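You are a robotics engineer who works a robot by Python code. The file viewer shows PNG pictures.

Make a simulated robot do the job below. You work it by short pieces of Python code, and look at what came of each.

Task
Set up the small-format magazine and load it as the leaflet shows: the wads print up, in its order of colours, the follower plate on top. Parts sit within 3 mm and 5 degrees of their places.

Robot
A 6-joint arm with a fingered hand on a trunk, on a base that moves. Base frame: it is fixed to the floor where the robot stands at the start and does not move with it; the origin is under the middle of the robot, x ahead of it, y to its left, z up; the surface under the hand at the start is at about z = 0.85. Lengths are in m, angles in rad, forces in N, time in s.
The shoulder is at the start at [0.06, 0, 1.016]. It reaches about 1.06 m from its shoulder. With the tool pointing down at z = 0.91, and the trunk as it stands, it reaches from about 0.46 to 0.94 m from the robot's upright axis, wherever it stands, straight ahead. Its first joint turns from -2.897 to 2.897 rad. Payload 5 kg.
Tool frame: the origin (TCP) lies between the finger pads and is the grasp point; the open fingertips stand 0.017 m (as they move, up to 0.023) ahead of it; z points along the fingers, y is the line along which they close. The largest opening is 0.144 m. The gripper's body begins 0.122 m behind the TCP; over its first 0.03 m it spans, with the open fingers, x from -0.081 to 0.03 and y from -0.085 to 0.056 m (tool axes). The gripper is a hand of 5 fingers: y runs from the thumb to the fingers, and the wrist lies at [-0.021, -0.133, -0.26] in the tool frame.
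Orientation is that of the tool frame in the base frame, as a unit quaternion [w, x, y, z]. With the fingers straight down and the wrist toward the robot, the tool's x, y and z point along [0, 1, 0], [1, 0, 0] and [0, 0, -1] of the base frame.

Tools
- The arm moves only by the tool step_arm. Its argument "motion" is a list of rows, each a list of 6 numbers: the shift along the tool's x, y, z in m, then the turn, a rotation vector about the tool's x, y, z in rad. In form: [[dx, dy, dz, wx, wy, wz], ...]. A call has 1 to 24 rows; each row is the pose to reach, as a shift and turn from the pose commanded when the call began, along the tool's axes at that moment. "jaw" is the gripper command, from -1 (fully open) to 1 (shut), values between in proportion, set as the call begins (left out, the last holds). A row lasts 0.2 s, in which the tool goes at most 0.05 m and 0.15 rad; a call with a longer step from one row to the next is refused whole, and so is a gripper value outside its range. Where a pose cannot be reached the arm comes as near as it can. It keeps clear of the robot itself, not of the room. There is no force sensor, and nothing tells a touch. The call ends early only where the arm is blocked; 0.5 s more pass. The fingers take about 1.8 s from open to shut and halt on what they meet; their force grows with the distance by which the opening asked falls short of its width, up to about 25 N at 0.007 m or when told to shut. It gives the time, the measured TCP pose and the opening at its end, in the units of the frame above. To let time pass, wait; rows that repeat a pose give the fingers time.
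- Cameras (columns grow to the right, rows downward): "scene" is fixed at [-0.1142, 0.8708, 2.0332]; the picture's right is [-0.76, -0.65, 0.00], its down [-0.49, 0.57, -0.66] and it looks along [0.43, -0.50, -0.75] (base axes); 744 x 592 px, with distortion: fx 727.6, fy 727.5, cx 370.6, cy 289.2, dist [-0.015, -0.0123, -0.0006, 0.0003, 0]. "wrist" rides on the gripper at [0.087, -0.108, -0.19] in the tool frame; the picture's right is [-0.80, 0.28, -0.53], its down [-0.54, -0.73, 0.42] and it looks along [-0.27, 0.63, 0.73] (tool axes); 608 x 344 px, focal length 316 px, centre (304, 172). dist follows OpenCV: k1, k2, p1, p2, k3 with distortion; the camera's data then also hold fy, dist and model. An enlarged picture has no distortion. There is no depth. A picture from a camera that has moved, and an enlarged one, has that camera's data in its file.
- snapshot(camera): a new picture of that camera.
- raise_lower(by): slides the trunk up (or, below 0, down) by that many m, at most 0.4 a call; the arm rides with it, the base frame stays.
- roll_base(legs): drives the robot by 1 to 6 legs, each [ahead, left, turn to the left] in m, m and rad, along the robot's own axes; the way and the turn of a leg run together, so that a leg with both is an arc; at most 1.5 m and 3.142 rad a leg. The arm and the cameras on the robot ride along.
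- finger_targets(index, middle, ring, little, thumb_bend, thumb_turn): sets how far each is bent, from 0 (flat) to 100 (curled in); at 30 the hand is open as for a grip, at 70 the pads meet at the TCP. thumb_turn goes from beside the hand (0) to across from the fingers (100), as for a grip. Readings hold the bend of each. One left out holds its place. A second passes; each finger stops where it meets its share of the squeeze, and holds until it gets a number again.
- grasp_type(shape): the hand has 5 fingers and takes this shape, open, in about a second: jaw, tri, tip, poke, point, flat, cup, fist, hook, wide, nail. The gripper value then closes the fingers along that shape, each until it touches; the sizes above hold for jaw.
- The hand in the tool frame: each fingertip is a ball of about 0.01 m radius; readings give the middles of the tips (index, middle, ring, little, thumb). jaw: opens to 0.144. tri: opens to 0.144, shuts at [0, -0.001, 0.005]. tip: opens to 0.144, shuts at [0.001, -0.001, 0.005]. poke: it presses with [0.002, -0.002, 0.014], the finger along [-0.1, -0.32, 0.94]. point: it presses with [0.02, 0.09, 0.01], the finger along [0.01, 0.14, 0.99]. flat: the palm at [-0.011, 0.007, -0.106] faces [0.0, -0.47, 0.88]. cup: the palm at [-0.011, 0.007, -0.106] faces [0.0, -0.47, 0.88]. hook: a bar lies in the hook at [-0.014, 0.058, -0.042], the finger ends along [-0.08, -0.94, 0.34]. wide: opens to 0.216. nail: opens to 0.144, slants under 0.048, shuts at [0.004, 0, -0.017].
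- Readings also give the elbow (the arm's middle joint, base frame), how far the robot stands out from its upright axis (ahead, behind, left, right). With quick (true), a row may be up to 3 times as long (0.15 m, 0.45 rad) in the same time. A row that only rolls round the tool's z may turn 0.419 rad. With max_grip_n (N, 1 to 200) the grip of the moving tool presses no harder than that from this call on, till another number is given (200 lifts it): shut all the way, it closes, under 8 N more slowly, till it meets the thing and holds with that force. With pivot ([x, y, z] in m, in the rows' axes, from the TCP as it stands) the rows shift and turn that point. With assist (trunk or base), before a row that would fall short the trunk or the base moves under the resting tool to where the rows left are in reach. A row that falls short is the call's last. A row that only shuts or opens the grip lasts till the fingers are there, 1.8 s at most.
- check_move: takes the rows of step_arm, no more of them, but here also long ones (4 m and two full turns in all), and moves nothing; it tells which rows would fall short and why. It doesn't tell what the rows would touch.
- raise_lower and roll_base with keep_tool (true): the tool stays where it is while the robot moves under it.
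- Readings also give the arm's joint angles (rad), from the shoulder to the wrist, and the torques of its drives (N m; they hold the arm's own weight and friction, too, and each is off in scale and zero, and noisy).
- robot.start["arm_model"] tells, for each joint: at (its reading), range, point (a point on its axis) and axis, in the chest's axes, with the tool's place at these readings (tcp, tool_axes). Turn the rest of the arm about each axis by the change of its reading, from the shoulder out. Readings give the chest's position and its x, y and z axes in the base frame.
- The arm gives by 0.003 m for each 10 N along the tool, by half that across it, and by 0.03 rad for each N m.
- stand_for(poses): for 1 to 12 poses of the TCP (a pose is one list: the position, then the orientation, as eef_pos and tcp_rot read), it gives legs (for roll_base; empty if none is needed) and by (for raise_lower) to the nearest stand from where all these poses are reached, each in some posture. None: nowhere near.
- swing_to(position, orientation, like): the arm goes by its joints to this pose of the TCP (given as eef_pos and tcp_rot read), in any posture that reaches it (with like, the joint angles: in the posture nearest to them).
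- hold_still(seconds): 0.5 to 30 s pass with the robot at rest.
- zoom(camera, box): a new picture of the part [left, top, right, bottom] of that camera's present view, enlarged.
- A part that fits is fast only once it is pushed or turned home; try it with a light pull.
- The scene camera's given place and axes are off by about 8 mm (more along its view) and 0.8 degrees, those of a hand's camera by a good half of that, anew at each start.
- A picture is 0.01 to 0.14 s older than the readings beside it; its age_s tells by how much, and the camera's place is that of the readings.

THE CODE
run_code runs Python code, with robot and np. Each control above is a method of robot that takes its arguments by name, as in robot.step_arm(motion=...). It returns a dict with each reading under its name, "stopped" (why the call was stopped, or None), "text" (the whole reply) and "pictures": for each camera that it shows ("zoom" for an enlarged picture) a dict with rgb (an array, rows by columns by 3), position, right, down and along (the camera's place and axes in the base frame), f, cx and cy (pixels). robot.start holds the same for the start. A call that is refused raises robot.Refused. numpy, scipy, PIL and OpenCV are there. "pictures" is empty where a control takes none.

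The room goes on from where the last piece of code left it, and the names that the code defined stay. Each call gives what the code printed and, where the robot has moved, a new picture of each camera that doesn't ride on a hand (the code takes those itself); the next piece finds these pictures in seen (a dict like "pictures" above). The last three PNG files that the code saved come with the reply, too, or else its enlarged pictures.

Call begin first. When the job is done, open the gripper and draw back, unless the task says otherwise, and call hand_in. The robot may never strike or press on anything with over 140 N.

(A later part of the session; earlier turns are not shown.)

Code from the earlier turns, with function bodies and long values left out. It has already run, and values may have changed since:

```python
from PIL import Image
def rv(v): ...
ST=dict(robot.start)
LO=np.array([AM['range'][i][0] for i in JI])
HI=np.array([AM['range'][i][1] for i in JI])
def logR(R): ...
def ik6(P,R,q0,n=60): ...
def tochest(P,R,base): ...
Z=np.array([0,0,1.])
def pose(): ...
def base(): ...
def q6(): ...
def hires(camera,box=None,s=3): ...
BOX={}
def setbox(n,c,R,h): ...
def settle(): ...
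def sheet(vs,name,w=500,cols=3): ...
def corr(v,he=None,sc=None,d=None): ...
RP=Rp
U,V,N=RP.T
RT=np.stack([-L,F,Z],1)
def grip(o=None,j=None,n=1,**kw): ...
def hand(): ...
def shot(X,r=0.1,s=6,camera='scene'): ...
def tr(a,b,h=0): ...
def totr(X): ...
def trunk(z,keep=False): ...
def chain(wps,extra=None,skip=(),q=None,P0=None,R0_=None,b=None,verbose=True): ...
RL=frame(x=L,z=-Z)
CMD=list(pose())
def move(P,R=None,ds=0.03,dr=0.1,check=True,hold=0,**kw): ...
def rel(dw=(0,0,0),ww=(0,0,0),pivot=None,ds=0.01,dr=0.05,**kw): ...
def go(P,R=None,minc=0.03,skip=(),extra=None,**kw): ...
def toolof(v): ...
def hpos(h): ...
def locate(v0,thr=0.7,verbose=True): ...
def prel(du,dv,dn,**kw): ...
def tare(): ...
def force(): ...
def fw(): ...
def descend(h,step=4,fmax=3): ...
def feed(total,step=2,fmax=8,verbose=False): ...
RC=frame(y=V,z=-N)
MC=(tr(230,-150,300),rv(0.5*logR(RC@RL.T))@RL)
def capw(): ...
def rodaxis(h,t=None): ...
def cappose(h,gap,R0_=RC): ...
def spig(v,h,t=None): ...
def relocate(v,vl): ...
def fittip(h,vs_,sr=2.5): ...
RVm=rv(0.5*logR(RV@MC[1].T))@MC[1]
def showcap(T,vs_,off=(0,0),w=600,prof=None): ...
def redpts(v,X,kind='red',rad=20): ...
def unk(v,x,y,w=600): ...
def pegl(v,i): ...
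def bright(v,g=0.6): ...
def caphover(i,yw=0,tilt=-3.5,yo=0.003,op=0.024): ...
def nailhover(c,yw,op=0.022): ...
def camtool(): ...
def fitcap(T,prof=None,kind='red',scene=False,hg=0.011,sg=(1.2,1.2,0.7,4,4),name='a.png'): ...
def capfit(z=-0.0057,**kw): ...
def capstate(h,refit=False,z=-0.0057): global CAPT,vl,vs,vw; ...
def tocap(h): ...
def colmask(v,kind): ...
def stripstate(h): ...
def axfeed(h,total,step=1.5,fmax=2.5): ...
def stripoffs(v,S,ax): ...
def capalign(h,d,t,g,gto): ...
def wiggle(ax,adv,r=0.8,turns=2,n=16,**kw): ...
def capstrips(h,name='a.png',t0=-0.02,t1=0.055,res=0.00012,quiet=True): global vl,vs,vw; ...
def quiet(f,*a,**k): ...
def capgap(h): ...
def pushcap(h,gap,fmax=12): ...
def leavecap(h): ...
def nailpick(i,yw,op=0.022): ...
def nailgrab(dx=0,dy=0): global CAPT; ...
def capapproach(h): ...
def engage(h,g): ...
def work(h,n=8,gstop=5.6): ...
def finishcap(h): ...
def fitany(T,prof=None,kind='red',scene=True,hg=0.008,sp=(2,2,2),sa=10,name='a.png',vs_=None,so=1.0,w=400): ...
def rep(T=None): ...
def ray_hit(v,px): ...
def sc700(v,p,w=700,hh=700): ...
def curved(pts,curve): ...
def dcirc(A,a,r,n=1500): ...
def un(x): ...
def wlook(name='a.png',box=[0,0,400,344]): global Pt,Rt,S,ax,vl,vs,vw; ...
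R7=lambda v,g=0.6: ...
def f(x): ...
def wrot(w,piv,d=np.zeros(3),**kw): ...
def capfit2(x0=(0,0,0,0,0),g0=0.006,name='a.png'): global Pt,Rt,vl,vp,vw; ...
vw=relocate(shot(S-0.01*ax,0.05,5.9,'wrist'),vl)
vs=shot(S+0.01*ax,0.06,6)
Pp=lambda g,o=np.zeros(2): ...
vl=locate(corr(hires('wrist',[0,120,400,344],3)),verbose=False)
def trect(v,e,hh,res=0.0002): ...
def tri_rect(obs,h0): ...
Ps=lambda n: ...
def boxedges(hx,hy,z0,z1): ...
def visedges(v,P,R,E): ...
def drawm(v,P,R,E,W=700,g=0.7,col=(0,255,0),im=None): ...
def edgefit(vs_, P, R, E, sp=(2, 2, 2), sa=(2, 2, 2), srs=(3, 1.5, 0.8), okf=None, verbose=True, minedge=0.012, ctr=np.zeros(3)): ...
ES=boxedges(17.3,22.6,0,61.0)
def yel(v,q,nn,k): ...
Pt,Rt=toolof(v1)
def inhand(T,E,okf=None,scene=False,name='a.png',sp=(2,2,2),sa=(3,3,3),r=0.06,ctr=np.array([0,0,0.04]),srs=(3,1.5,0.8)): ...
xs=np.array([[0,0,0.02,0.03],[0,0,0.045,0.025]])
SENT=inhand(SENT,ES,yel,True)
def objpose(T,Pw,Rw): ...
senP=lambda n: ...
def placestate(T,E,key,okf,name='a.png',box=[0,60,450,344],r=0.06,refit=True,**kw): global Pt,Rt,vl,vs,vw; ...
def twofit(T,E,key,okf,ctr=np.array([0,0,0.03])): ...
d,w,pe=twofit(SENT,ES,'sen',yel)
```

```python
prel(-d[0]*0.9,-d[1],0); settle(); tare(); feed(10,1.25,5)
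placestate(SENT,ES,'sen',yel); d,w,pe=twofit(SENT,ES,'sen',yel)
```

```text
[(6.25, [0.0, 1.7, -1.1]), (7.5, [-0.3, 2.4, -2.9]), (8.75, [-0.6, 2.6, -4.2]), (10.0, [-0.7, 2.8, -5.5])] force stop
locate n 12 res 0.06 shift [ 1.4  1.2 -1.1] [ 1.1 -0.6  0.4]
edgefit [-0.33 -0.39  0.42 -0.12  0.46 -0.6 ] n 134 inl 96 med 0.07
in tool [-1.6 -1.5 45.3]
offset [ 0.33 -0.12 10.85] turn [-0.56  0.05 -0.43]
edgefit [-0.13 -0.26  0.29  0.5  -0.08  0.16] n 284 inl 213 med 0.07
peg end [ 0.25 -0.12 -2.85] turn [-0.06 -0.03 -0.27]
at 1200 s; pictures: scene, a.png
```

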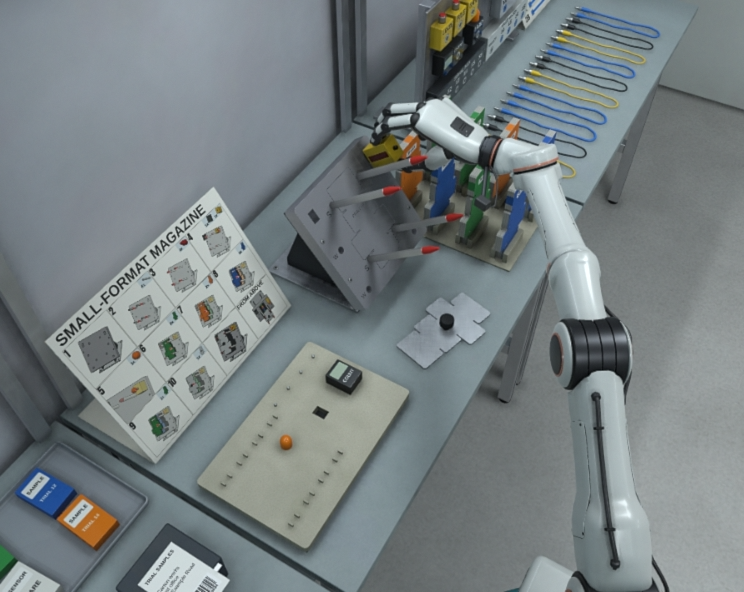

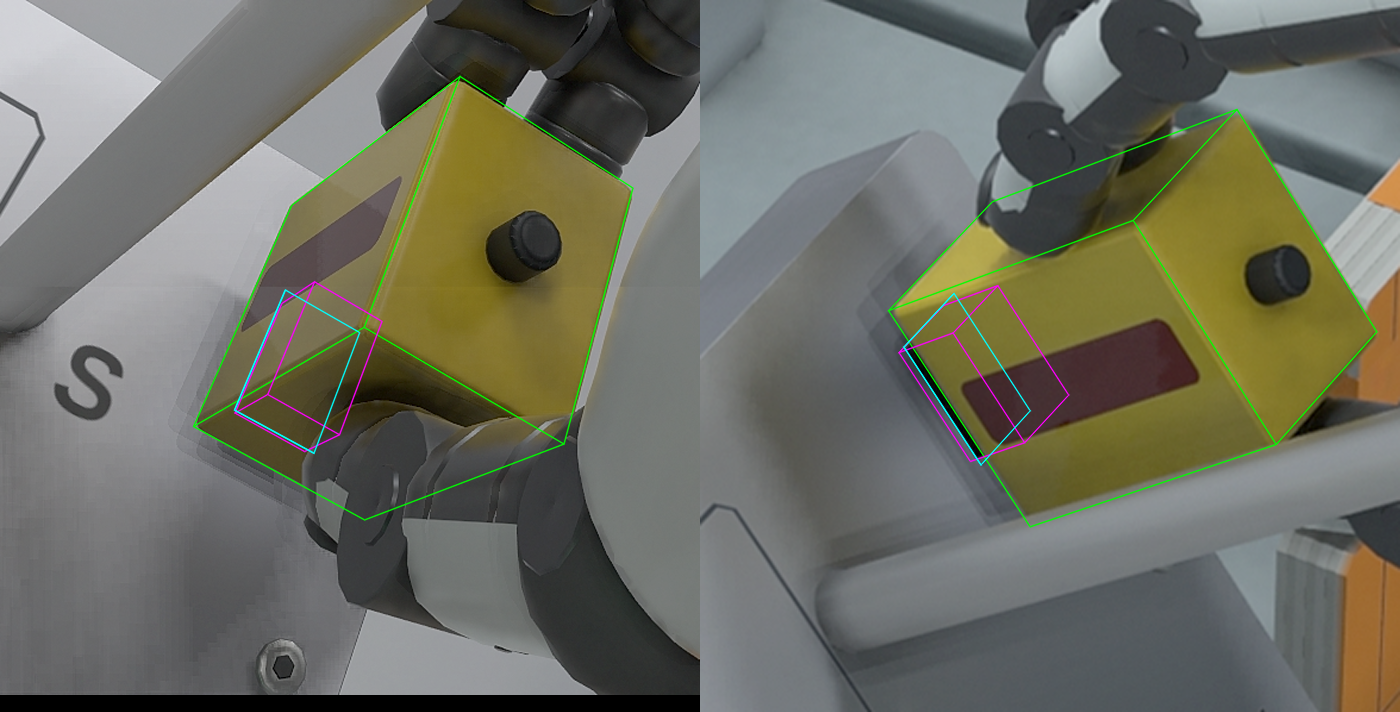

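```python
grip(j=1,max_grip_n=22); prel(0,-0.8,0); settle(); print(force()); feed(12,1.5,13)
placestate(SENT,ES,'sen',yel); d,w,pe=twofit(SENT,ES,'sen',yel); hand()
```

```text
[-1.0269  2.5497  0.0119]
[(7.5, [-0.8, 2.5, -0.4]), (9.0, [-1.2, 4.4, -2.7]), (10.5, [-1.2, 4.6, -6.1]), (12.0, [-2.0, 4.6, -8.1])]
locate n 12 res 0.05 shift [ 0.2  0.6 -0.6] [ 0.7 -0.4  0.3]
edgefit [ 0.03 -0.34  0.61 -0.44  0.12  0.07] n 120 inl 90 med 0.04
in tool [-1.5 -2.2 44.7]
offset [-0.01 -0.87  0.48] turn [-0.97  0.16 -0.38]
edgefit [ 0.06  0.12  0.02  0.62 -0.17  0.1 ] n 285 inl 217 med 0.09
peg end [  0.14  -0.51 -13.51] turn [-0.35 -0.01 -0.27]
tri 0.0417 [60.0, 60.0, 100.0, 100.0, 57.0, 100.0] [[0.0116, 0.0282, 0.0053], [-0.0126, 0.028, 0.0055], [-0.0351, -0.0057, -0.0925], [-0.053, -0.0078, -0.1004], [-0.0001, -0.0329, 0.0033]]
at 1209 s; pictures: scene, a.png
```

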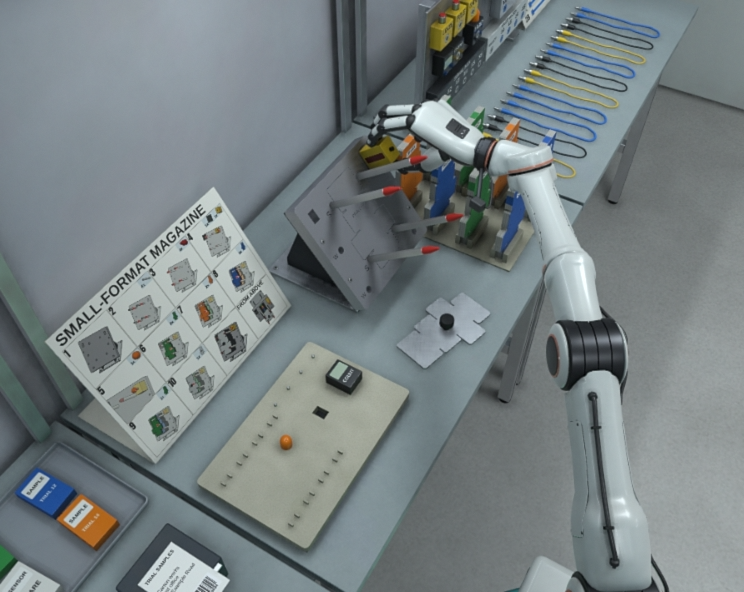

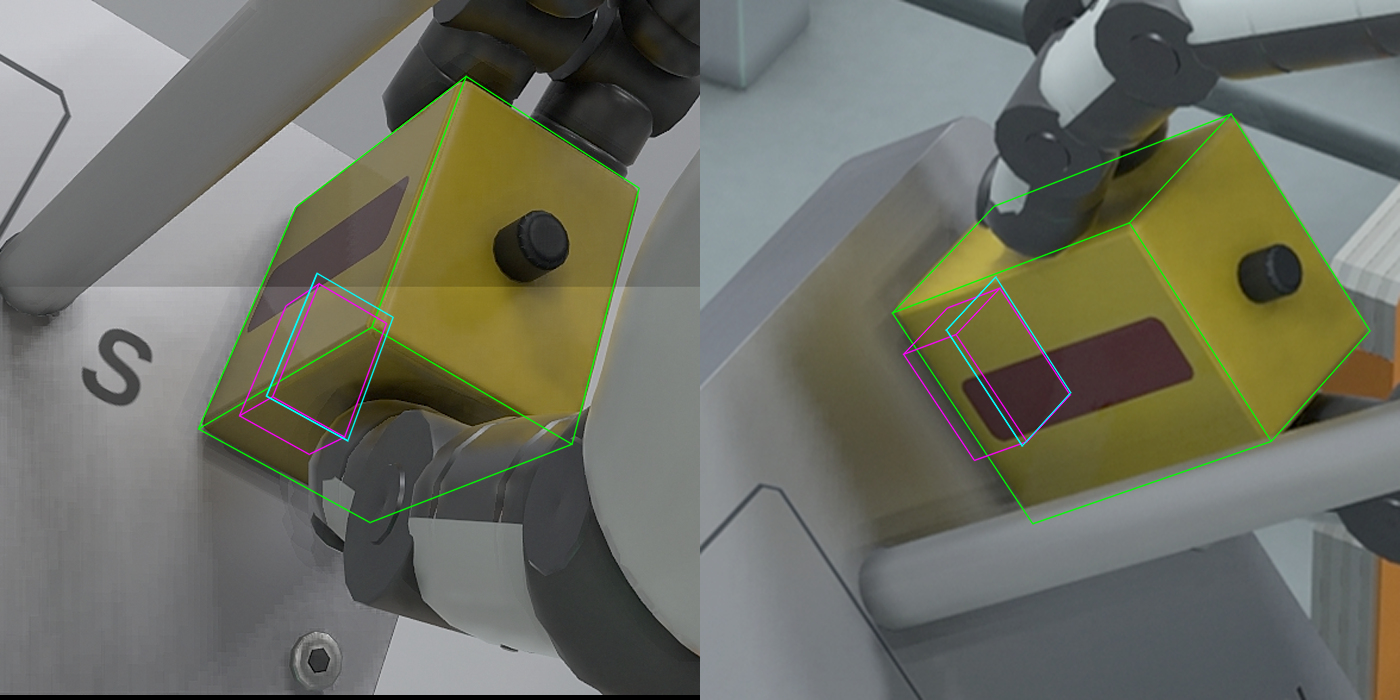

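```python
prel(0,-1.0,0); feed(6,1.0,16); f0=force(); 
quiet(placestate,SENT,ES,'sen',yel); d,w,pe=twofit(SENT,ES,'sen',yel)
log=[]
for k in range(12):
    prel(0,0,1.0); settle(); f_=force(); log.append(round(float(f_[2]),1))
    if f_[2]>2.5: break
print(log); quiet(placestate,SENT,ES,'sen',yel); d,w,pe=twofit(SENT,ES,'sen',yel)
```

```text
[(3.0, [0.1, 5.1, -11.9]), (4.0, [1.2, 5.0, -13.6]), (5.0, [1.8, 6.8, -15.0]), (6.0, [0.8, 7.3, -15.7])]
edgefit [ 0.09  0.2  -0.03  0.7  -0.19  0.02] n 279 inl 219 med 0.09
peg end [  0.15  -0.48 -13.35] turn [-0.25 -0.07 -0.29]
[-14.3, -12.7, -11.8, -10.6, -7.5, -7.4, -4.9, -4.3, -1.6, -0.4, 0.3, 3.2]
edgefit [ 0.17  0.36 -0.52 -0.07  0.02 -0.01] n 277 inl 189 med 0.13
peg end [ -0.14  -1.76 -12.73] turn [-0.99  0.03 -0.43]
at 1226 s; pictures: scene, a.png
```

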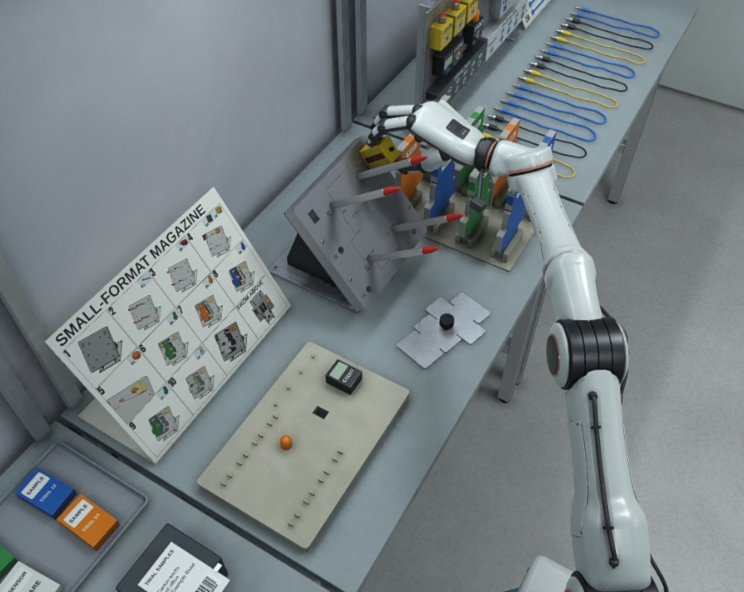

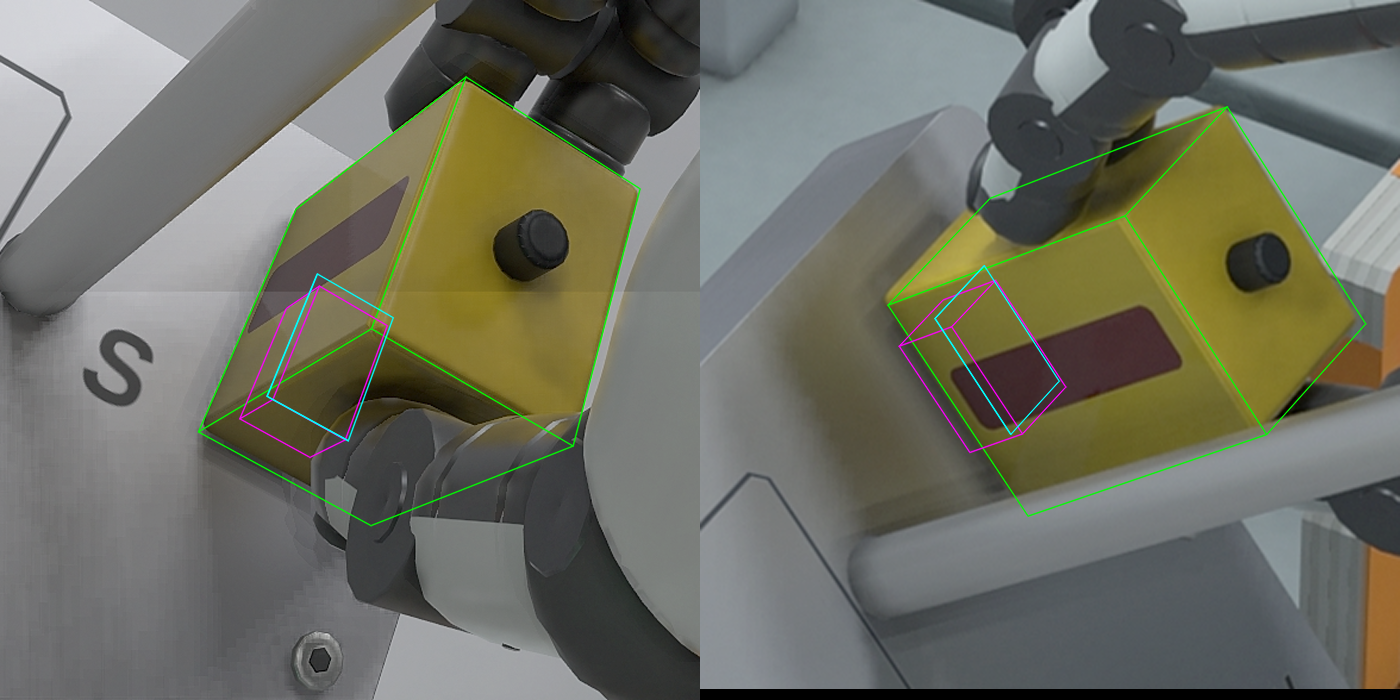

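```python
feed(9,1.5,9); prel(0,0,5); settle(); print(force()); grip(0.052); grip(0.064,max_grip_n=25); settle()
prel(0,0,30); prel(4,0,30); settle()
vl=locate(corr(hires('wrist',[0,60,450,344],3))); c=hpos('sen')+0.035*N; vw=relocate(shot(c,0.06,4,'wrist'),vl); vs=shot(c,0.06,6)
Pb,Rb=edgefit([vw,vs],hpos('sen'),RP,ES,okf=yel,ctr=np.array([0,0,0.03])); print(RP.T@(Pb-hpos('sen'))*1000); SENW=(Pb,Rb)
sheet([dict(rgb=drawm(v,Pb,Rb,ES)) for v in (vw,vs)],'a.png',700,2)
setbox('sensor',hpos('sen')+0.0355*N,RP,[0.018,0.023,0.0355])
```

```text
[(3.0, [-2.8, 2.1, -1.2]), (4.5, [-1.4, 3.6, -4.8]), (6.0, [-1.8, 3.7, -6.4]), (7.5, [-0.8, 4.7, -9.6])] force stop
[-2.7717  3.0654 -2.4913]
locate n 12 res 0.05 shift [ 0.1 -0.   0.3] [ 3.1  1.1 -0.6]
edgefit [ 0.11 -0.48  0.4   0.02  0.21 -0.31] n 289 inl 239 med 0.1
[-0.0007 -0.471   0.3963]
at 1236 s; pictures: scene, a.png
```

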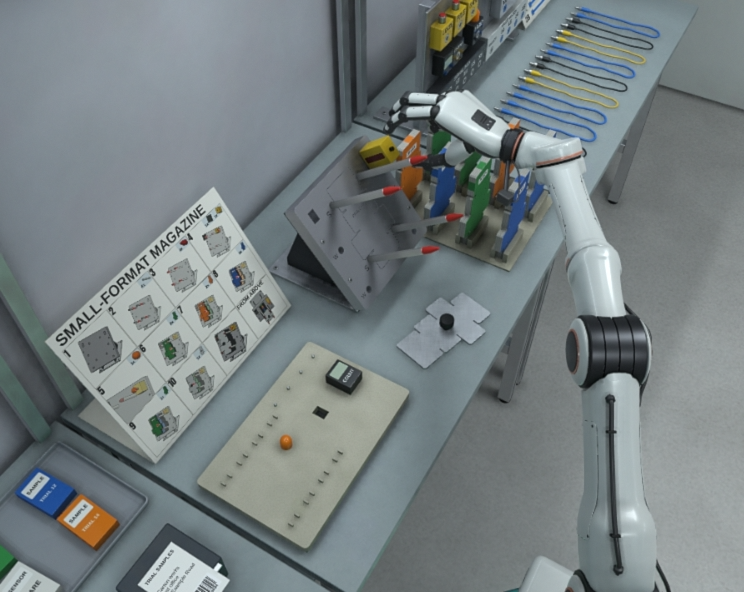

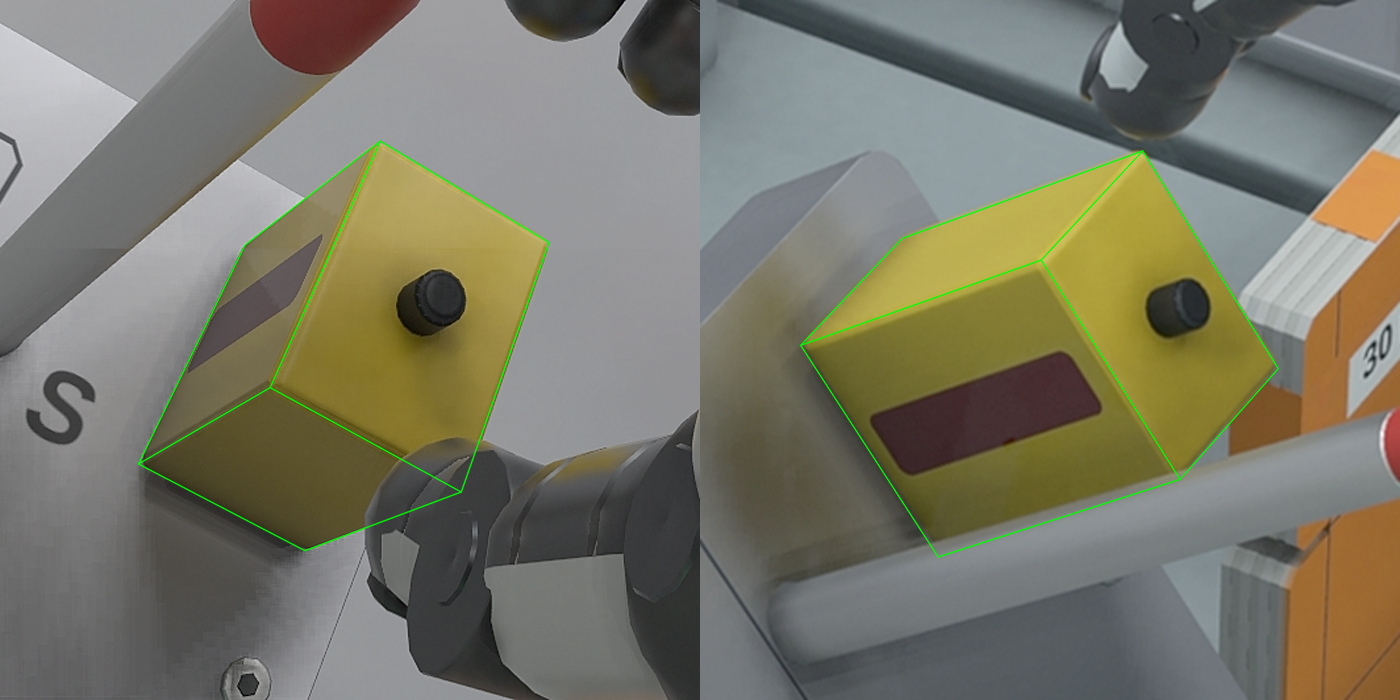

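```python
go(*senP(230),minc=0.012); go(*MC); go(tr(90,0,200),RL); grip(0.074); settle(); hand()
for th in (15,20,25,30,35):
    Lc=rv([0,-np.radians(th),0]); Rg=RL@Lc; Rp_=RC@Lc
    Pg=tr(101.7,-9.9,16.5)-Rg@[0,-0.001,0.005]; Pc=lambda n:hpos('cnt')+(0.0165+n/1000)*N-Rp_@[0,-0.001,0.005]
    print(th); chain([(Pg+0.08*Z,Rg),(Pg,Rg)],skip=('counter','tray'),verbose=True)
    chain([(tr(80,0,200),RL),MC,(Pc(200),Rp_),(Pc(0),Rp_)],skip=('plate',),verbose=True)
```

```text
tri 0.0712 [50.0, 49.0, 95.0, 96.0, 51.0, 100.0] [[0.0118, 0.0459, 0.0059], [-0.0119, 0.0467, 0.0065], [-0.0367, -0.0093, -0.0793], [-0.0507, -0.0126, -0.0883], [0.0003, -0.0484, 0.0038]]
15
   [ 0.35  0.07  1.9  -0.11  0.56 -0.61] {'s': 0.14, 'j2': 0.07, 'c': (0.103, 'table')}
   [ 0.35  0.16  2.   -0.03  0.34 -0.58] {'s': 0.092, 'j2': 0.08, 'c': (0.023, 'table')}
   [ 0.44  0.1   1.62  0.08  1.01 -0.86] {'s': 0.177, 'j2': 0.1, 'c': (0.138, 'rod_ul')}
   [ 1.08 -0.13  1.83  0.75  1.28 -1.81] {'s': 0.181, 'j2': -0.14, 'c': (0.101, 'rod_ul')}
   [ 0.88 -0.07  1.93  1.69  0.85 -2.4 ] {'s': 0.161, 'j2': -0.14, 'c': (0.05, 'rod_ul')}
   [ 0.65  0.35  1.74  2.17  0.78 -2.85] {'s': 0.154, 'j2': -0.05, 'c': (0.002, 'rod_ul')}
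20
   [ 0.31  0.06  1.93 -0.31  0.52 -0.42] {'s': 0.127, 'j2': 0.06, 'c': (0.102, 'table')}
   [ 0.31  0.15  2.03 -0.39  0.3  -0.23] {'s': 0.078, 'j2': 0.06, 'c': (0.022, 'table')}
   [ 0.44  0.1   1.62  0.08  1.01 -0.86] {'s': 0.177, 'j2': 0.1, 'c': (0.138, 'rod_ul')}
   [ 1.08 -0.13  1.83  0.75  1.28 -1.81] {'s': 0.181, 'j2': -0.14, 'c': (0.101, 'rod_ul')}
   [ 0.84 -0.11  1.98  1.83  0.74 -2.52] {'s': 0.143, 'j2': -0.16, 'c': (0.05, 'rod_ul')}
   None ('ik', 0.9375)
25
   [ 0.26  0.05  1.96 -0.55  0.49 -0.21] {'s': 0.118, 'j2': 0.04, 'c': (0.101, 'table')}
   [ 0.26  0.14  2.06 -0.8   0.3   0.16] {'s': 0.071, 'j2': 0.05, 'c': (0.021, 'table')}
   [ 0.44  0.1   1.62  0.08  1.01 -0.86] {'s': 0.177, 'j2': 0.1, 'c': (0.138, 'rod_ul')}
   [ 1.08 -0.13  1.83  0.75  1.28 -1.81] {'s': 0.181, 'j2': -0.14, 'c': (0.101, 'rod_ul')}
   [ 0.79 -0.14  2.02  2.01  0.65 -2.68] {'s': 0.124, 'j2': -0.18, 'c': (0.05, 'rod_ul')}
   None ('ik', 0.5)
30
   [ 0.21  0.04  1.99 -0.81  0.5   0.01] {'s': 0.114, 'j2': 0.03, 'c': (0.1, 'table')}
   [ 0.21  0.15  2.08 -1.17  0.35  0.48] {'s': 0.075, 'j2': 0.05, 'c': (0.02, 'table')}
   [ 0.44  0.1   1.62  0.08  1.01 -0.86] {'s': 0.177, 'j2': 0.1, 'c': (0.138, 'rod_ul')}
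   [ 1.08 -0.13  1.83  0.75  1.28 -1.81] {'s': 0.181, 'j2': -0.14, 'c': (0.101, 'rod_ul')}
   [ 0.74 -0.16  2.06  2.24  0.57 -2.9 ] {'s': 0.108, 'j2': -0.21, 'c': (0.05, 'rod_ul')}
   None ('ik', 0.125)
35
   [ 0.17  0.04  2.01 -1.06  0.53  0.21] {'s': 0.116, 'j2': 0.03, 'c': (0.099, 'table')}
   [ 0.17  0.15  2.1  -1.44  0.43  0.68] {'s': 0.088, 'j2': 0.05, 'c': (0.019, 'table')}
   [ 0.44  0.1   1.62  0.08  1.01 -0.86] {'s': 0.177, 'j2': 0.1, 'c': (0.138, 'rod_ul')}
   [ 1.08 -0.13  1.83  0.75  1.28 -1.81] {'s': 0.181, 'j2': -0.14, 'c': (0.101, 'rod_ul')}
   None ('ik', 1.0)
at 1245 s; pictures: scene
```

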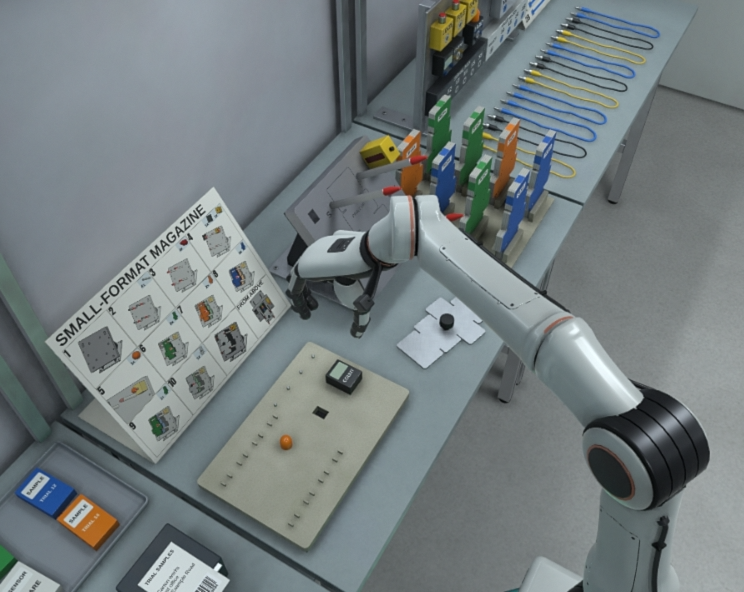

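```python
print(LO,HI, {k:ST[k] for k in ST if 'trunk' in k or 'chest' in k or 'stands' in k}); print(list(ST.keys()))
b0=base()
for th in (22,27):
  for z in (0.92,0.85,0.78):
    b=(b0[0],b0[1],b0[2],z); Lc=rv([0,-np.radians(th),0]); Rg=RL@Lc; Rp_=RC@Lc
    Pc=lambda n:hpos('cnt')+(0.0165+n/1000)*N-Rp_@[0,-0.001,0.005]
    q,e,s=ik6(*tochest(*MC,b),np.array([1.08,-0.13,1.83,0.75,1.28,-1.81]))
    print(th,z,np.round(q,2),e); chain([(Pc(200),Rp_),(Pc(0),Rp_)],skip=('plate',),q=q,P0=MC[0],R0_=MC[1],b=b)
```

```text
[-2.8623 -1.4661  0.0349 -2.8623 -2.8623 -3.002 ] [2.8623 2.0595 2.5656 2.8623 2.8623 3.002 ] {'trunk travel left (down, up)': [-0.41, 0.18], 'stands out': [0.729, 0.319, 0.319, 0.319], 'chest position': [-0.2214, 0.4207, 1.0009], 'chest axes': [[0.9837, 0.1798, -0.0009], [-0.1798, 0.9837, 0.0001], [0.0009, 0.0, 1.0]]}
['stopped', 'text', 'clock', 'eef_pos', 'tcp_rot', 'opening', 'shape', 'bend', 'fingertips', 'joint angles', 'joint torques', 'elbow', 'trunk travel left (down, up)', 'robot x, y, heading', 'stands out', 'chest position', 'chest axes', 'pictures', 'arm_model', 'out of reach, approached as far as the arm can', "joints allow a turn about the tool's z of"]
22 0.92 [ 1.08 -0.12  1.62  0.62  1.4  -1.66] 3.239618595487715e-08
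   [ 0.82 -0.15  1.82  1.63  0.62 -2.21] {'s': 0.123, 'j2': -0.17, 'c': (0.05, 'rod_ul')}
   [ 0.6   0.24  1.69  2.31  0.55 -2.88] {'s': 0.111, 'j2': -0.13, 'c': (0.018, 'rod_ul')}
22 0.85 [ 1.08 -0.07  1.39  0.52  1.52 -1.55] 1.926116768684172e-06
   [ 0.82 -0.13  1.64  1.34  0.6  -1.86] {'s': 0.117, 'j2': -0.14, 'c': (0.05, 'rod_ul')}
   [ 0.6   0.2   1.56  2.08  0.42 -2.55] {'s': 0.087, 'j2': -0.12, 'c': (0.018, 'rod_ul')}
22 0.78 [ 1.08  0.03  1.09  0.43  1.67 -1.45] 1.7212559811050234e-07
   [ 0.82 -0.08  1.42  1.04  0.65 -1.54] {'s': 0.114, 'j2': -0.09, 'c': (0.05, 'rod_ul')}
   [ 0.6   0.2   1.4   1.63  0.35 -2.04] {'s': 0.066, 'j2': -0.07, 'c': (0.018, 'rod_ul')}
27 0.92 [ 1.08 -0.12  1.62  0.62  1.4  -1.66] 3.239618595487715e-08
   [ 0.77 -0.18  1.87  1.8   0.5  -2.35] {'s': 0.1, 'j2': -0.2, 'c': (0.05, 'rod_ul')}
   None ('ik', 0.8125)
27 0.85 [ 1.08 -0.07  1.39  0.52  1.52 -1.55] 1.926116768684172e-06
   [ 0.77 -0.17  1.69  1.42  0.47 -1.93] {'s': 0.093, 'j2': -0.18, 'c': (0.05, 'rod_ul')}
   [ 0.56  0.18  1.6   2.4   0.36 -2.88] {'s': 0.072, 'j2': -0.15, 'c': (0.029, 'rod_ul')}
27 0.78 [ 1.08  0.03  1.09  0.43  1.67 -1.45] 1.7212559811050234e-07
   [ 0.77 -0.12  1.47  1.03  0.51 -1.52] {'s': 0.095, 'j2': -0.12, 'c': (0.05, 'rod_ul')}
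   [ 0.56  0.18  1.44  1.92  0.23 -2.32] {'s': 0.047, 'j2': -0.11, 'c': (0.029, 'rod_ul')}
at 1245 s; pictures: none, as the robot has not moved
```

```python
th=24; Lc=rv([0,-np.radians(th),0]); Rg=RL@Lc; Rp_=RC@Lc
Pg=tr(101.7,-9.6,17.7)-Rg@[0,-0.001,0.005]
EC=boxedges(21.3,27.3,0.4,26.0)
grip(0.078); go(Pg+0.07*Z,Rg); move(Pg+0.03*Z,Rg,ds=0.015); settle()
v1=corr(hires('wrist',[150,100,450,344],3)); v2=shot(tr(101,-9,20),0.06,6)
def blk(v,q,nn,k):
    im=v['rgb']
    for sg in (1,-1):
        p=np.clip(np.round(q+sg*nn*1.2*k).astype(int),0,[im.shape[1]-1,im.shape[0]-1])
        if im[p[1],p[0]].max()<75: return True
    return False
Pb,Rb=edgefit([v1],tr(101.7,-9.9,0),RT,EC,sp=(3,3,3),sa=(.5,.5,1),okf=blk,ctr=np.array([0,0,0.02]))
Pt,Rt=toolof(v1); print('offset of counter from where expected by tool',np.round(RT.T@((Pb-Pt)-(tr(101.7,-9.6,0)-CMD[0]))*1000,1))
sheet([dict(rgb=drawm(v1,Pb,Rb,EC)),dict(rgb=drawm(v2,tr(101.7,-9.9,0),RT,EC))],'a.png',700,2)
```

```text
edgefit [ 0.54 -0.11 -0.72 -0.07  0.09 -0.32] n 178 inl 134 med 0.07
offset of counter from where expected by tool [1.9 1.7 0.7]
at 1249 s; pictures: scene, a.png
```

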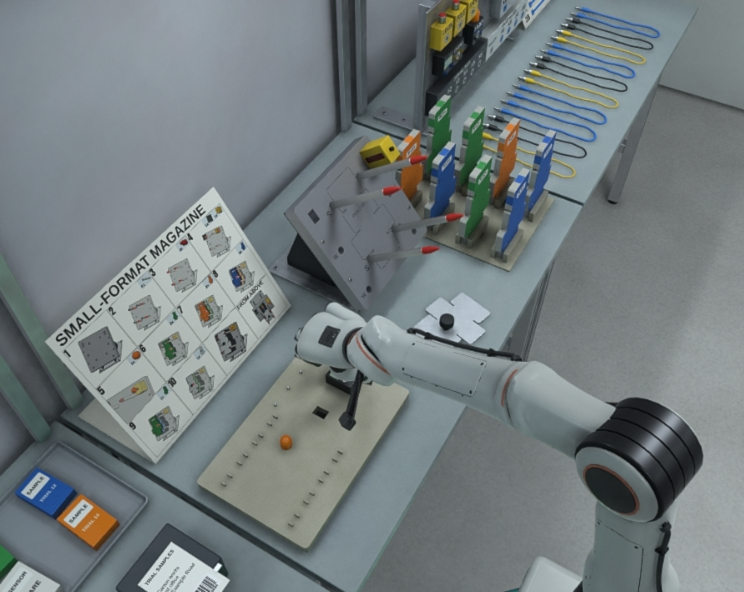

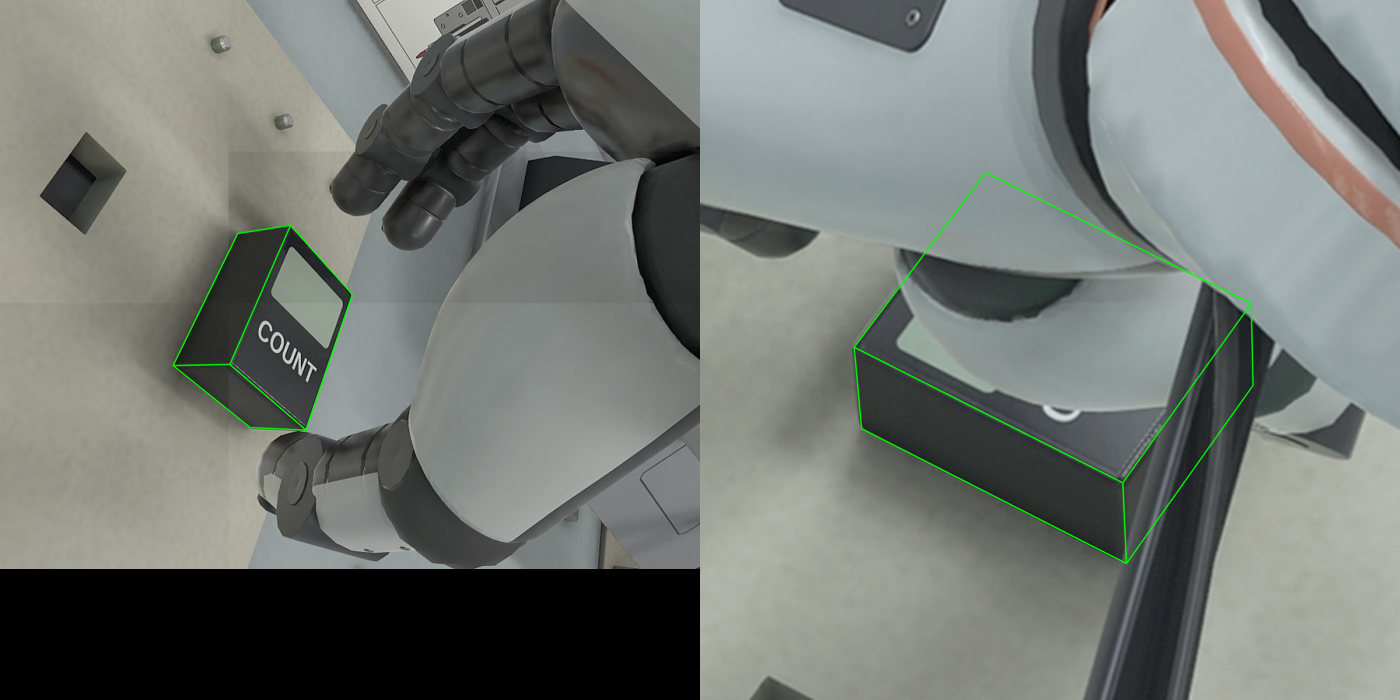

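```python
rel(RT@np.array([1.9,1.7,0.7])/1000-0.014*Z,ds=0.007); settle(); tare(); h_=totr(CMD[0])[2]-16; ok=descend(h_,4,2.5)
v1=corr(hires('wrist',[150,100,450,344],3)); Pb,Rb=edgefit([v1],tr(101.7,-9.9,0),RT,EC,sp=(3,3,3),sa=(.5,.5,1),okf=blk,ctr=np.array([0,0,0.02])); Pt,Rt=toolof(v1)
print(np.round((Rb.T@((np.array(ST['fingertips'])@Rt.T+Pt)-Pb).T).T*1000,1)); CNTT=[Rt.T@(Pb-Pt),Rt.T@Rb]
if ok:
    grip(j=1,max_grip_n=14); settle(); hand(); print(fw())
    for k in range(6):
        rel([0,0,0.003]); settle(); f_=fw(); print(np.round(f_,1),ST['opening'])
        if f_[2]>12: break
    rel([0,0,0.015],ds=0.005); settle(); CNTT=inhand(CNTT,EC,blk,True,ctr=np.array([0,0,0.02]),r=0.05)
```

```text
cmd [101.6  -6.9  23. ] d [-0.4 -0.2  1.2] F [-1.4 -1.  -0. ] op 0.0772
edgefit [ 1.97  2.04 -1.23 -0.19  0.05 -0.18] n 176 inl 144 med 0.04
[[-11.5  48.9  13. ]
 [ 10.1  48.6  23.6]
 [ -1.8  -9.7 111.6]
 [  7.3 -12.9 125.5]
 [ -1.  -50.9  21. ]]
tri 0.0502 [57.0, 57.0, 99.0, 100.0, 55.0, 100.0] [[0.0122, 0.0341, 0.0058], [-0.0117, 0.0342, 0.0062], [-0.0346, -0.009, -0.087], [-0.0521, -0.0106, -0.0959], [0.0004, -0.0378, 0.005]]
[-1.1512 -3.9957  1.1083]
[-0.8 -2.8  1.6] 0.0502
[-0.2 -3.5  0.5] 0.0502
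[-0.1 -2.2  1.1] 0.0502
[-0.3 -2.1  1. ] 0.0498
[-1.  -0.1  0.6] 0.0498
[-0.5  0.   0.4] 0.0498
edgefit [-0.02 -0.76  0.47 -0.43  1.55  0.21] n 168 inl 126 med 0.06
in tool [ 7.6 -0.5 22.6]
at 1264 s; pictures: scene, a.png
```

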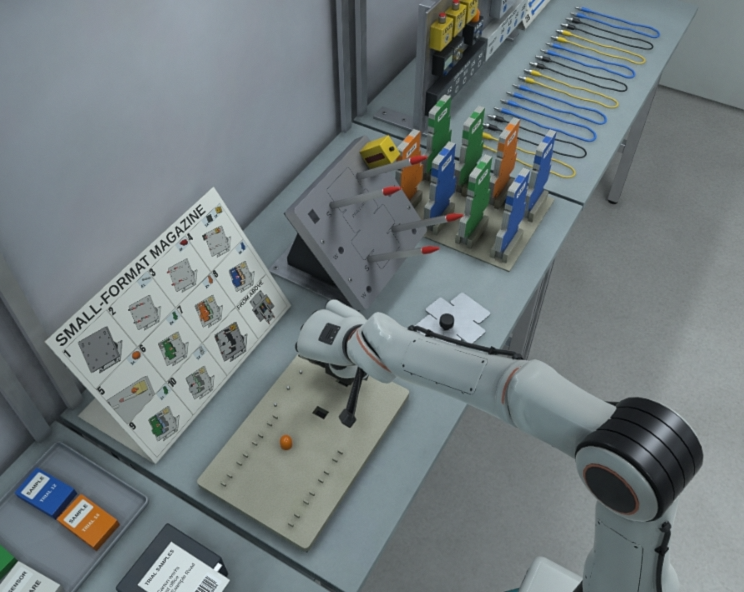

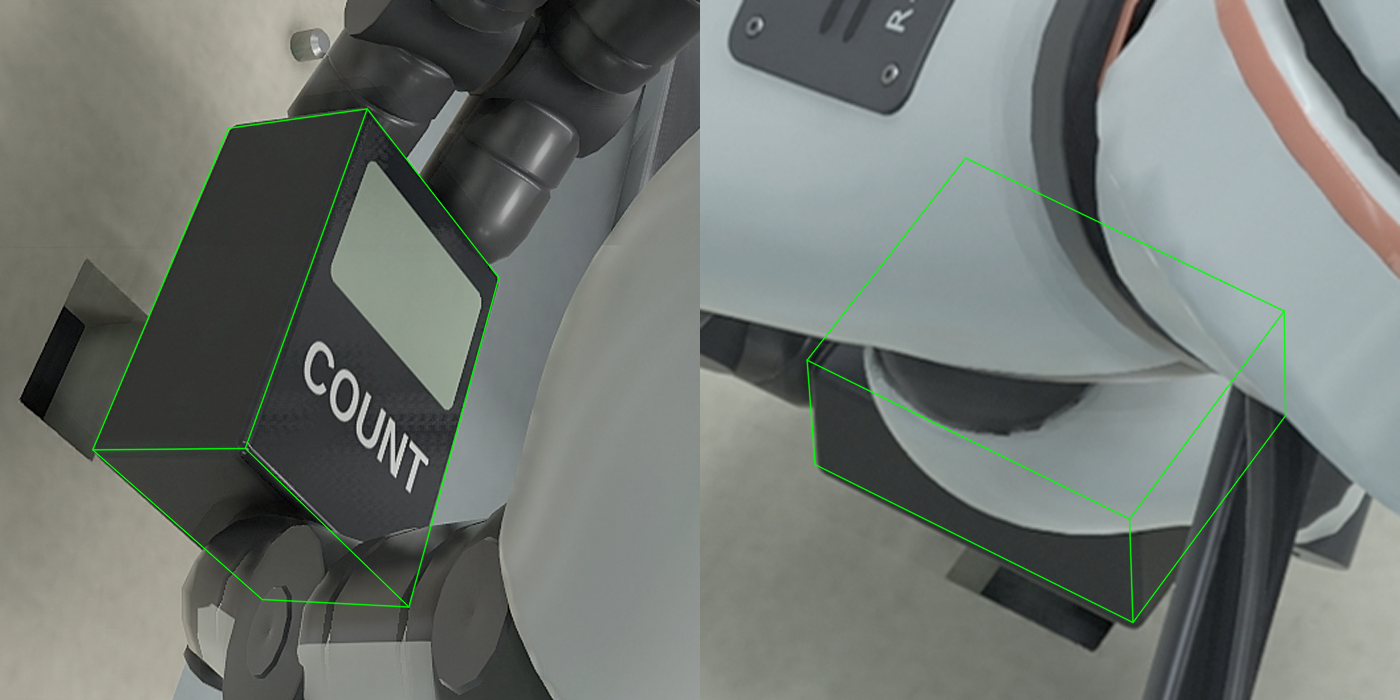

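```python
del BOX['counter']; xc=np.array([[0.004,0,0.015,0.035]])
rel([0,0,0.06],ds=0.02); go(tr(130,0,170),RL,extra=xc); settle()
vS=shot(tr(60,-9,0),0.08,6); v1=corr(hires('wrist',[60,100,400,344],3))
Image.fromarray(np.vstack([trect(v,[0,130,-35,15],0,0.00015) for v in (v1,vS)])).save('b.png')
CNTT=inhand(CNTT,EC,blk,False,ctr=np.array([0,0,0.02]),r=0.05); print(ST['opening'])
```

```text
edgefit [ 0.02  0.08 -0.09  0.01  0.36 -0.81] n 174 inl 136 med 0.08
in tool [ 7.7 -0.4 22.6]
0.05
at 1267 s; pictures: scene, b.png, a.png
```

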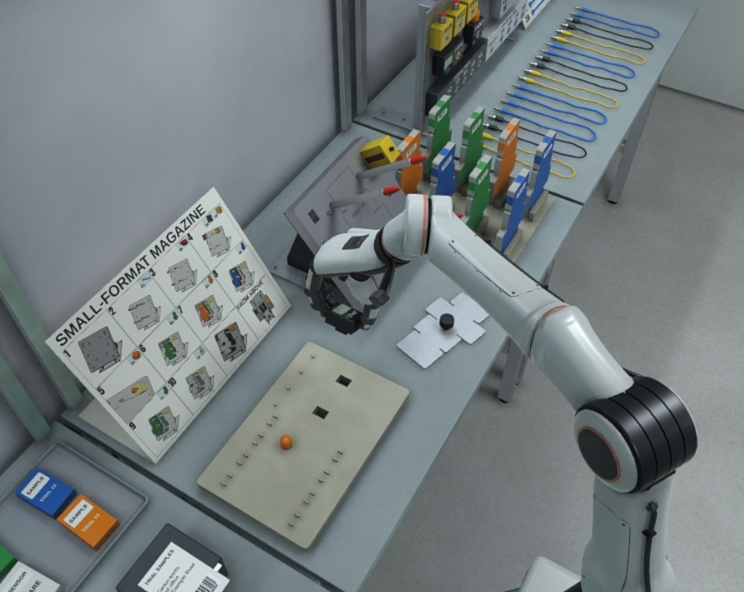

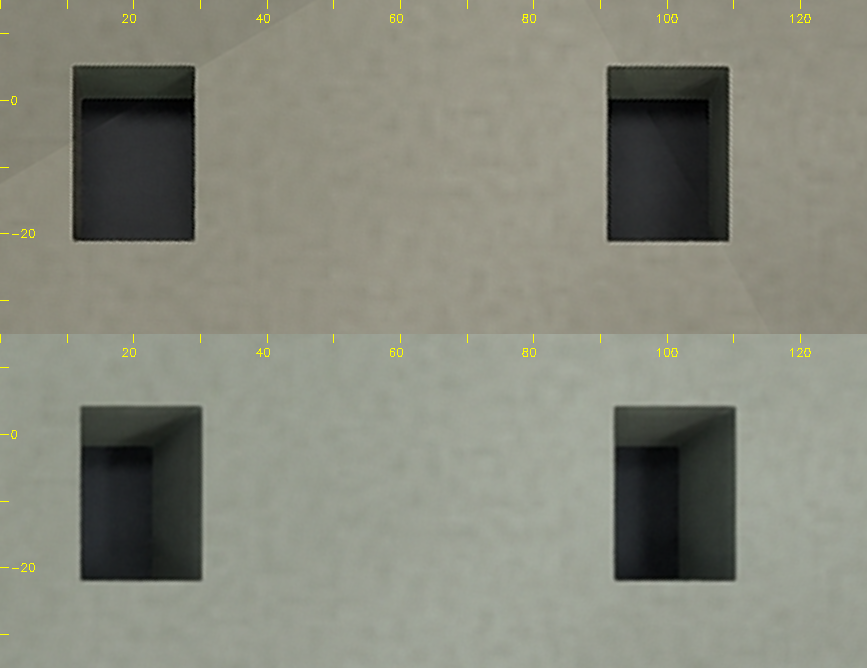

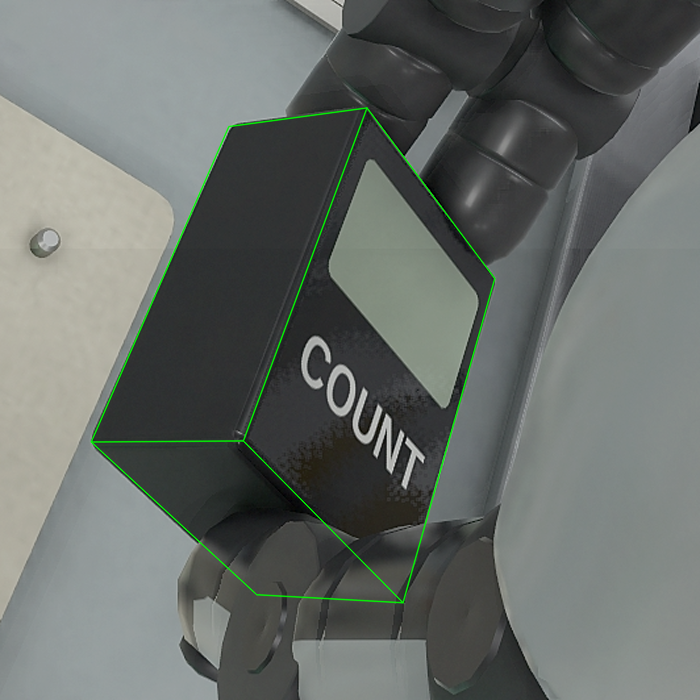

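```python
go(*MC,extra=xc); settle(); trunk(0.86,True); settle(); print(base(),pose()[0]-MC[0],q6()); CMD[:]=pose()
cntP=lambda n:objpose(CNTT,hpos('cnt')+n/1000*N,RP)
P1,R1=cntP(200); P1=P1-0.03*U
chain([(P1,R1),cntP(120),cntP(40),cntP(0)],skip=('plate',))
```

```text
(-0.2201, 0.4191, 0.181, 0.8595) [-0.0007 -0.0001 -0.0008] [ 1.084 -0.072  1.417  0.539  1.503 -1.573]
   [ 0.73 -0.23  1.77  1.5   0.45 -1.99] {'s': 0.091, 'j2': -0.23, 'c': (0.072, 'rod_ul')}
   [ 0.69 -0.05  1.71  1.84  0.43 -2.35] {'s': 0.086, 'j2': -0.22, 'c': (0.035, 'rod_ul')}
   [ 0.6   0.1   1.66  2.2   0.41 -2.71] {'s': 0.084, 'j2': -0.04, 'c': (0.031, 'rod_ul')}
   [ 0.57  0.18  1.63  2.35  0.41 -2.87] {'s': 0.086, 'j2': 0.11, 'c': (0.028, 'rod_ul')}
at 1274 s; pictures: scene
```

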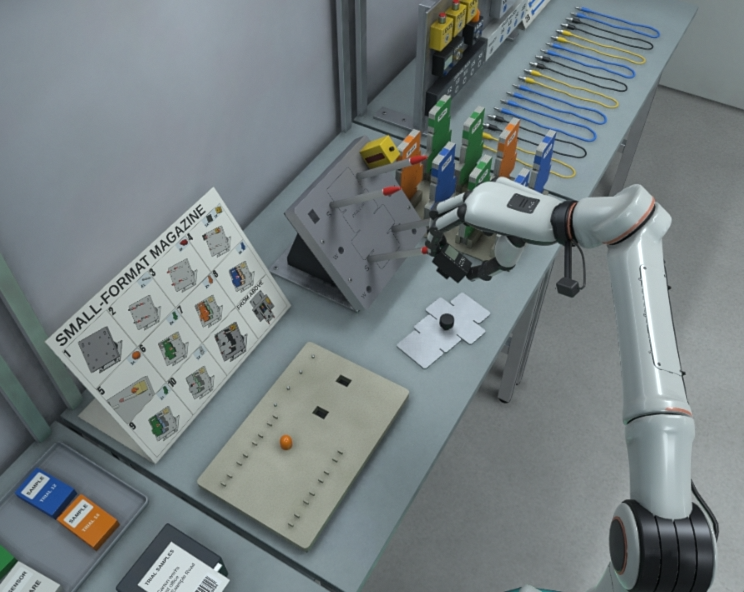

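```python
trunk(0.83,True); settle(); CMD[:]=pose()
chain([(P1,R1),cntP(120),cntP(40),cntP(-8)],skip=('plate',))
go(P1,R1,extra=xc,minc=0.02); go(*cntP(120),minc=0.02); go(*cntP(40),ds=0.015,minc=0.02); settle()
cc=np.array([0,0,0.02])
placestate(CNTT,EC,'cnt',blk,box=[0,0,608,344],ctr=cc,r=0.055); sheet([vl],'b.png',1000,1)
```

```text
[ 0.73 -0.21  1.69  1.33  0.45 -1.82] {'s': 0.09, 'j2': -0.22, 'c': (0.072, 'rod_ul')}
   [ 0.69 -0.04  1.64  1.67  0.4  -2.16] {'s': 0.081, 'j2': -0.2, 'c': (0.035, 'rod_ul')}
   [ 0.6   0.1   1.6   2.06  0.36 -2.54] {'s': 0.074, 'j2': -0.04, 'c': (0.031, 'rod_ul')}
   [ 0.56  0.19  1.56  2.27  0.36 -2.75] {'s': 0.074, 'j2': 0.1, 'c': (0.028, 'rod_ul')}
locate n 3 res 0.04 shift [1.6 0.5 0.3] [ 1.4 -0.1 -0.2]
edgefit [-0.27 -0.35  0.4  -0.18  0.99  0.37] n 170 inl 135 med 0.05
in tool [ 8.1 -0.8 22. ]
offset [-1.48 -0.59 39.74] turn [-0.39  1.06  0.24]
at 1281 s; pictures: scene, a.png, b.png
```

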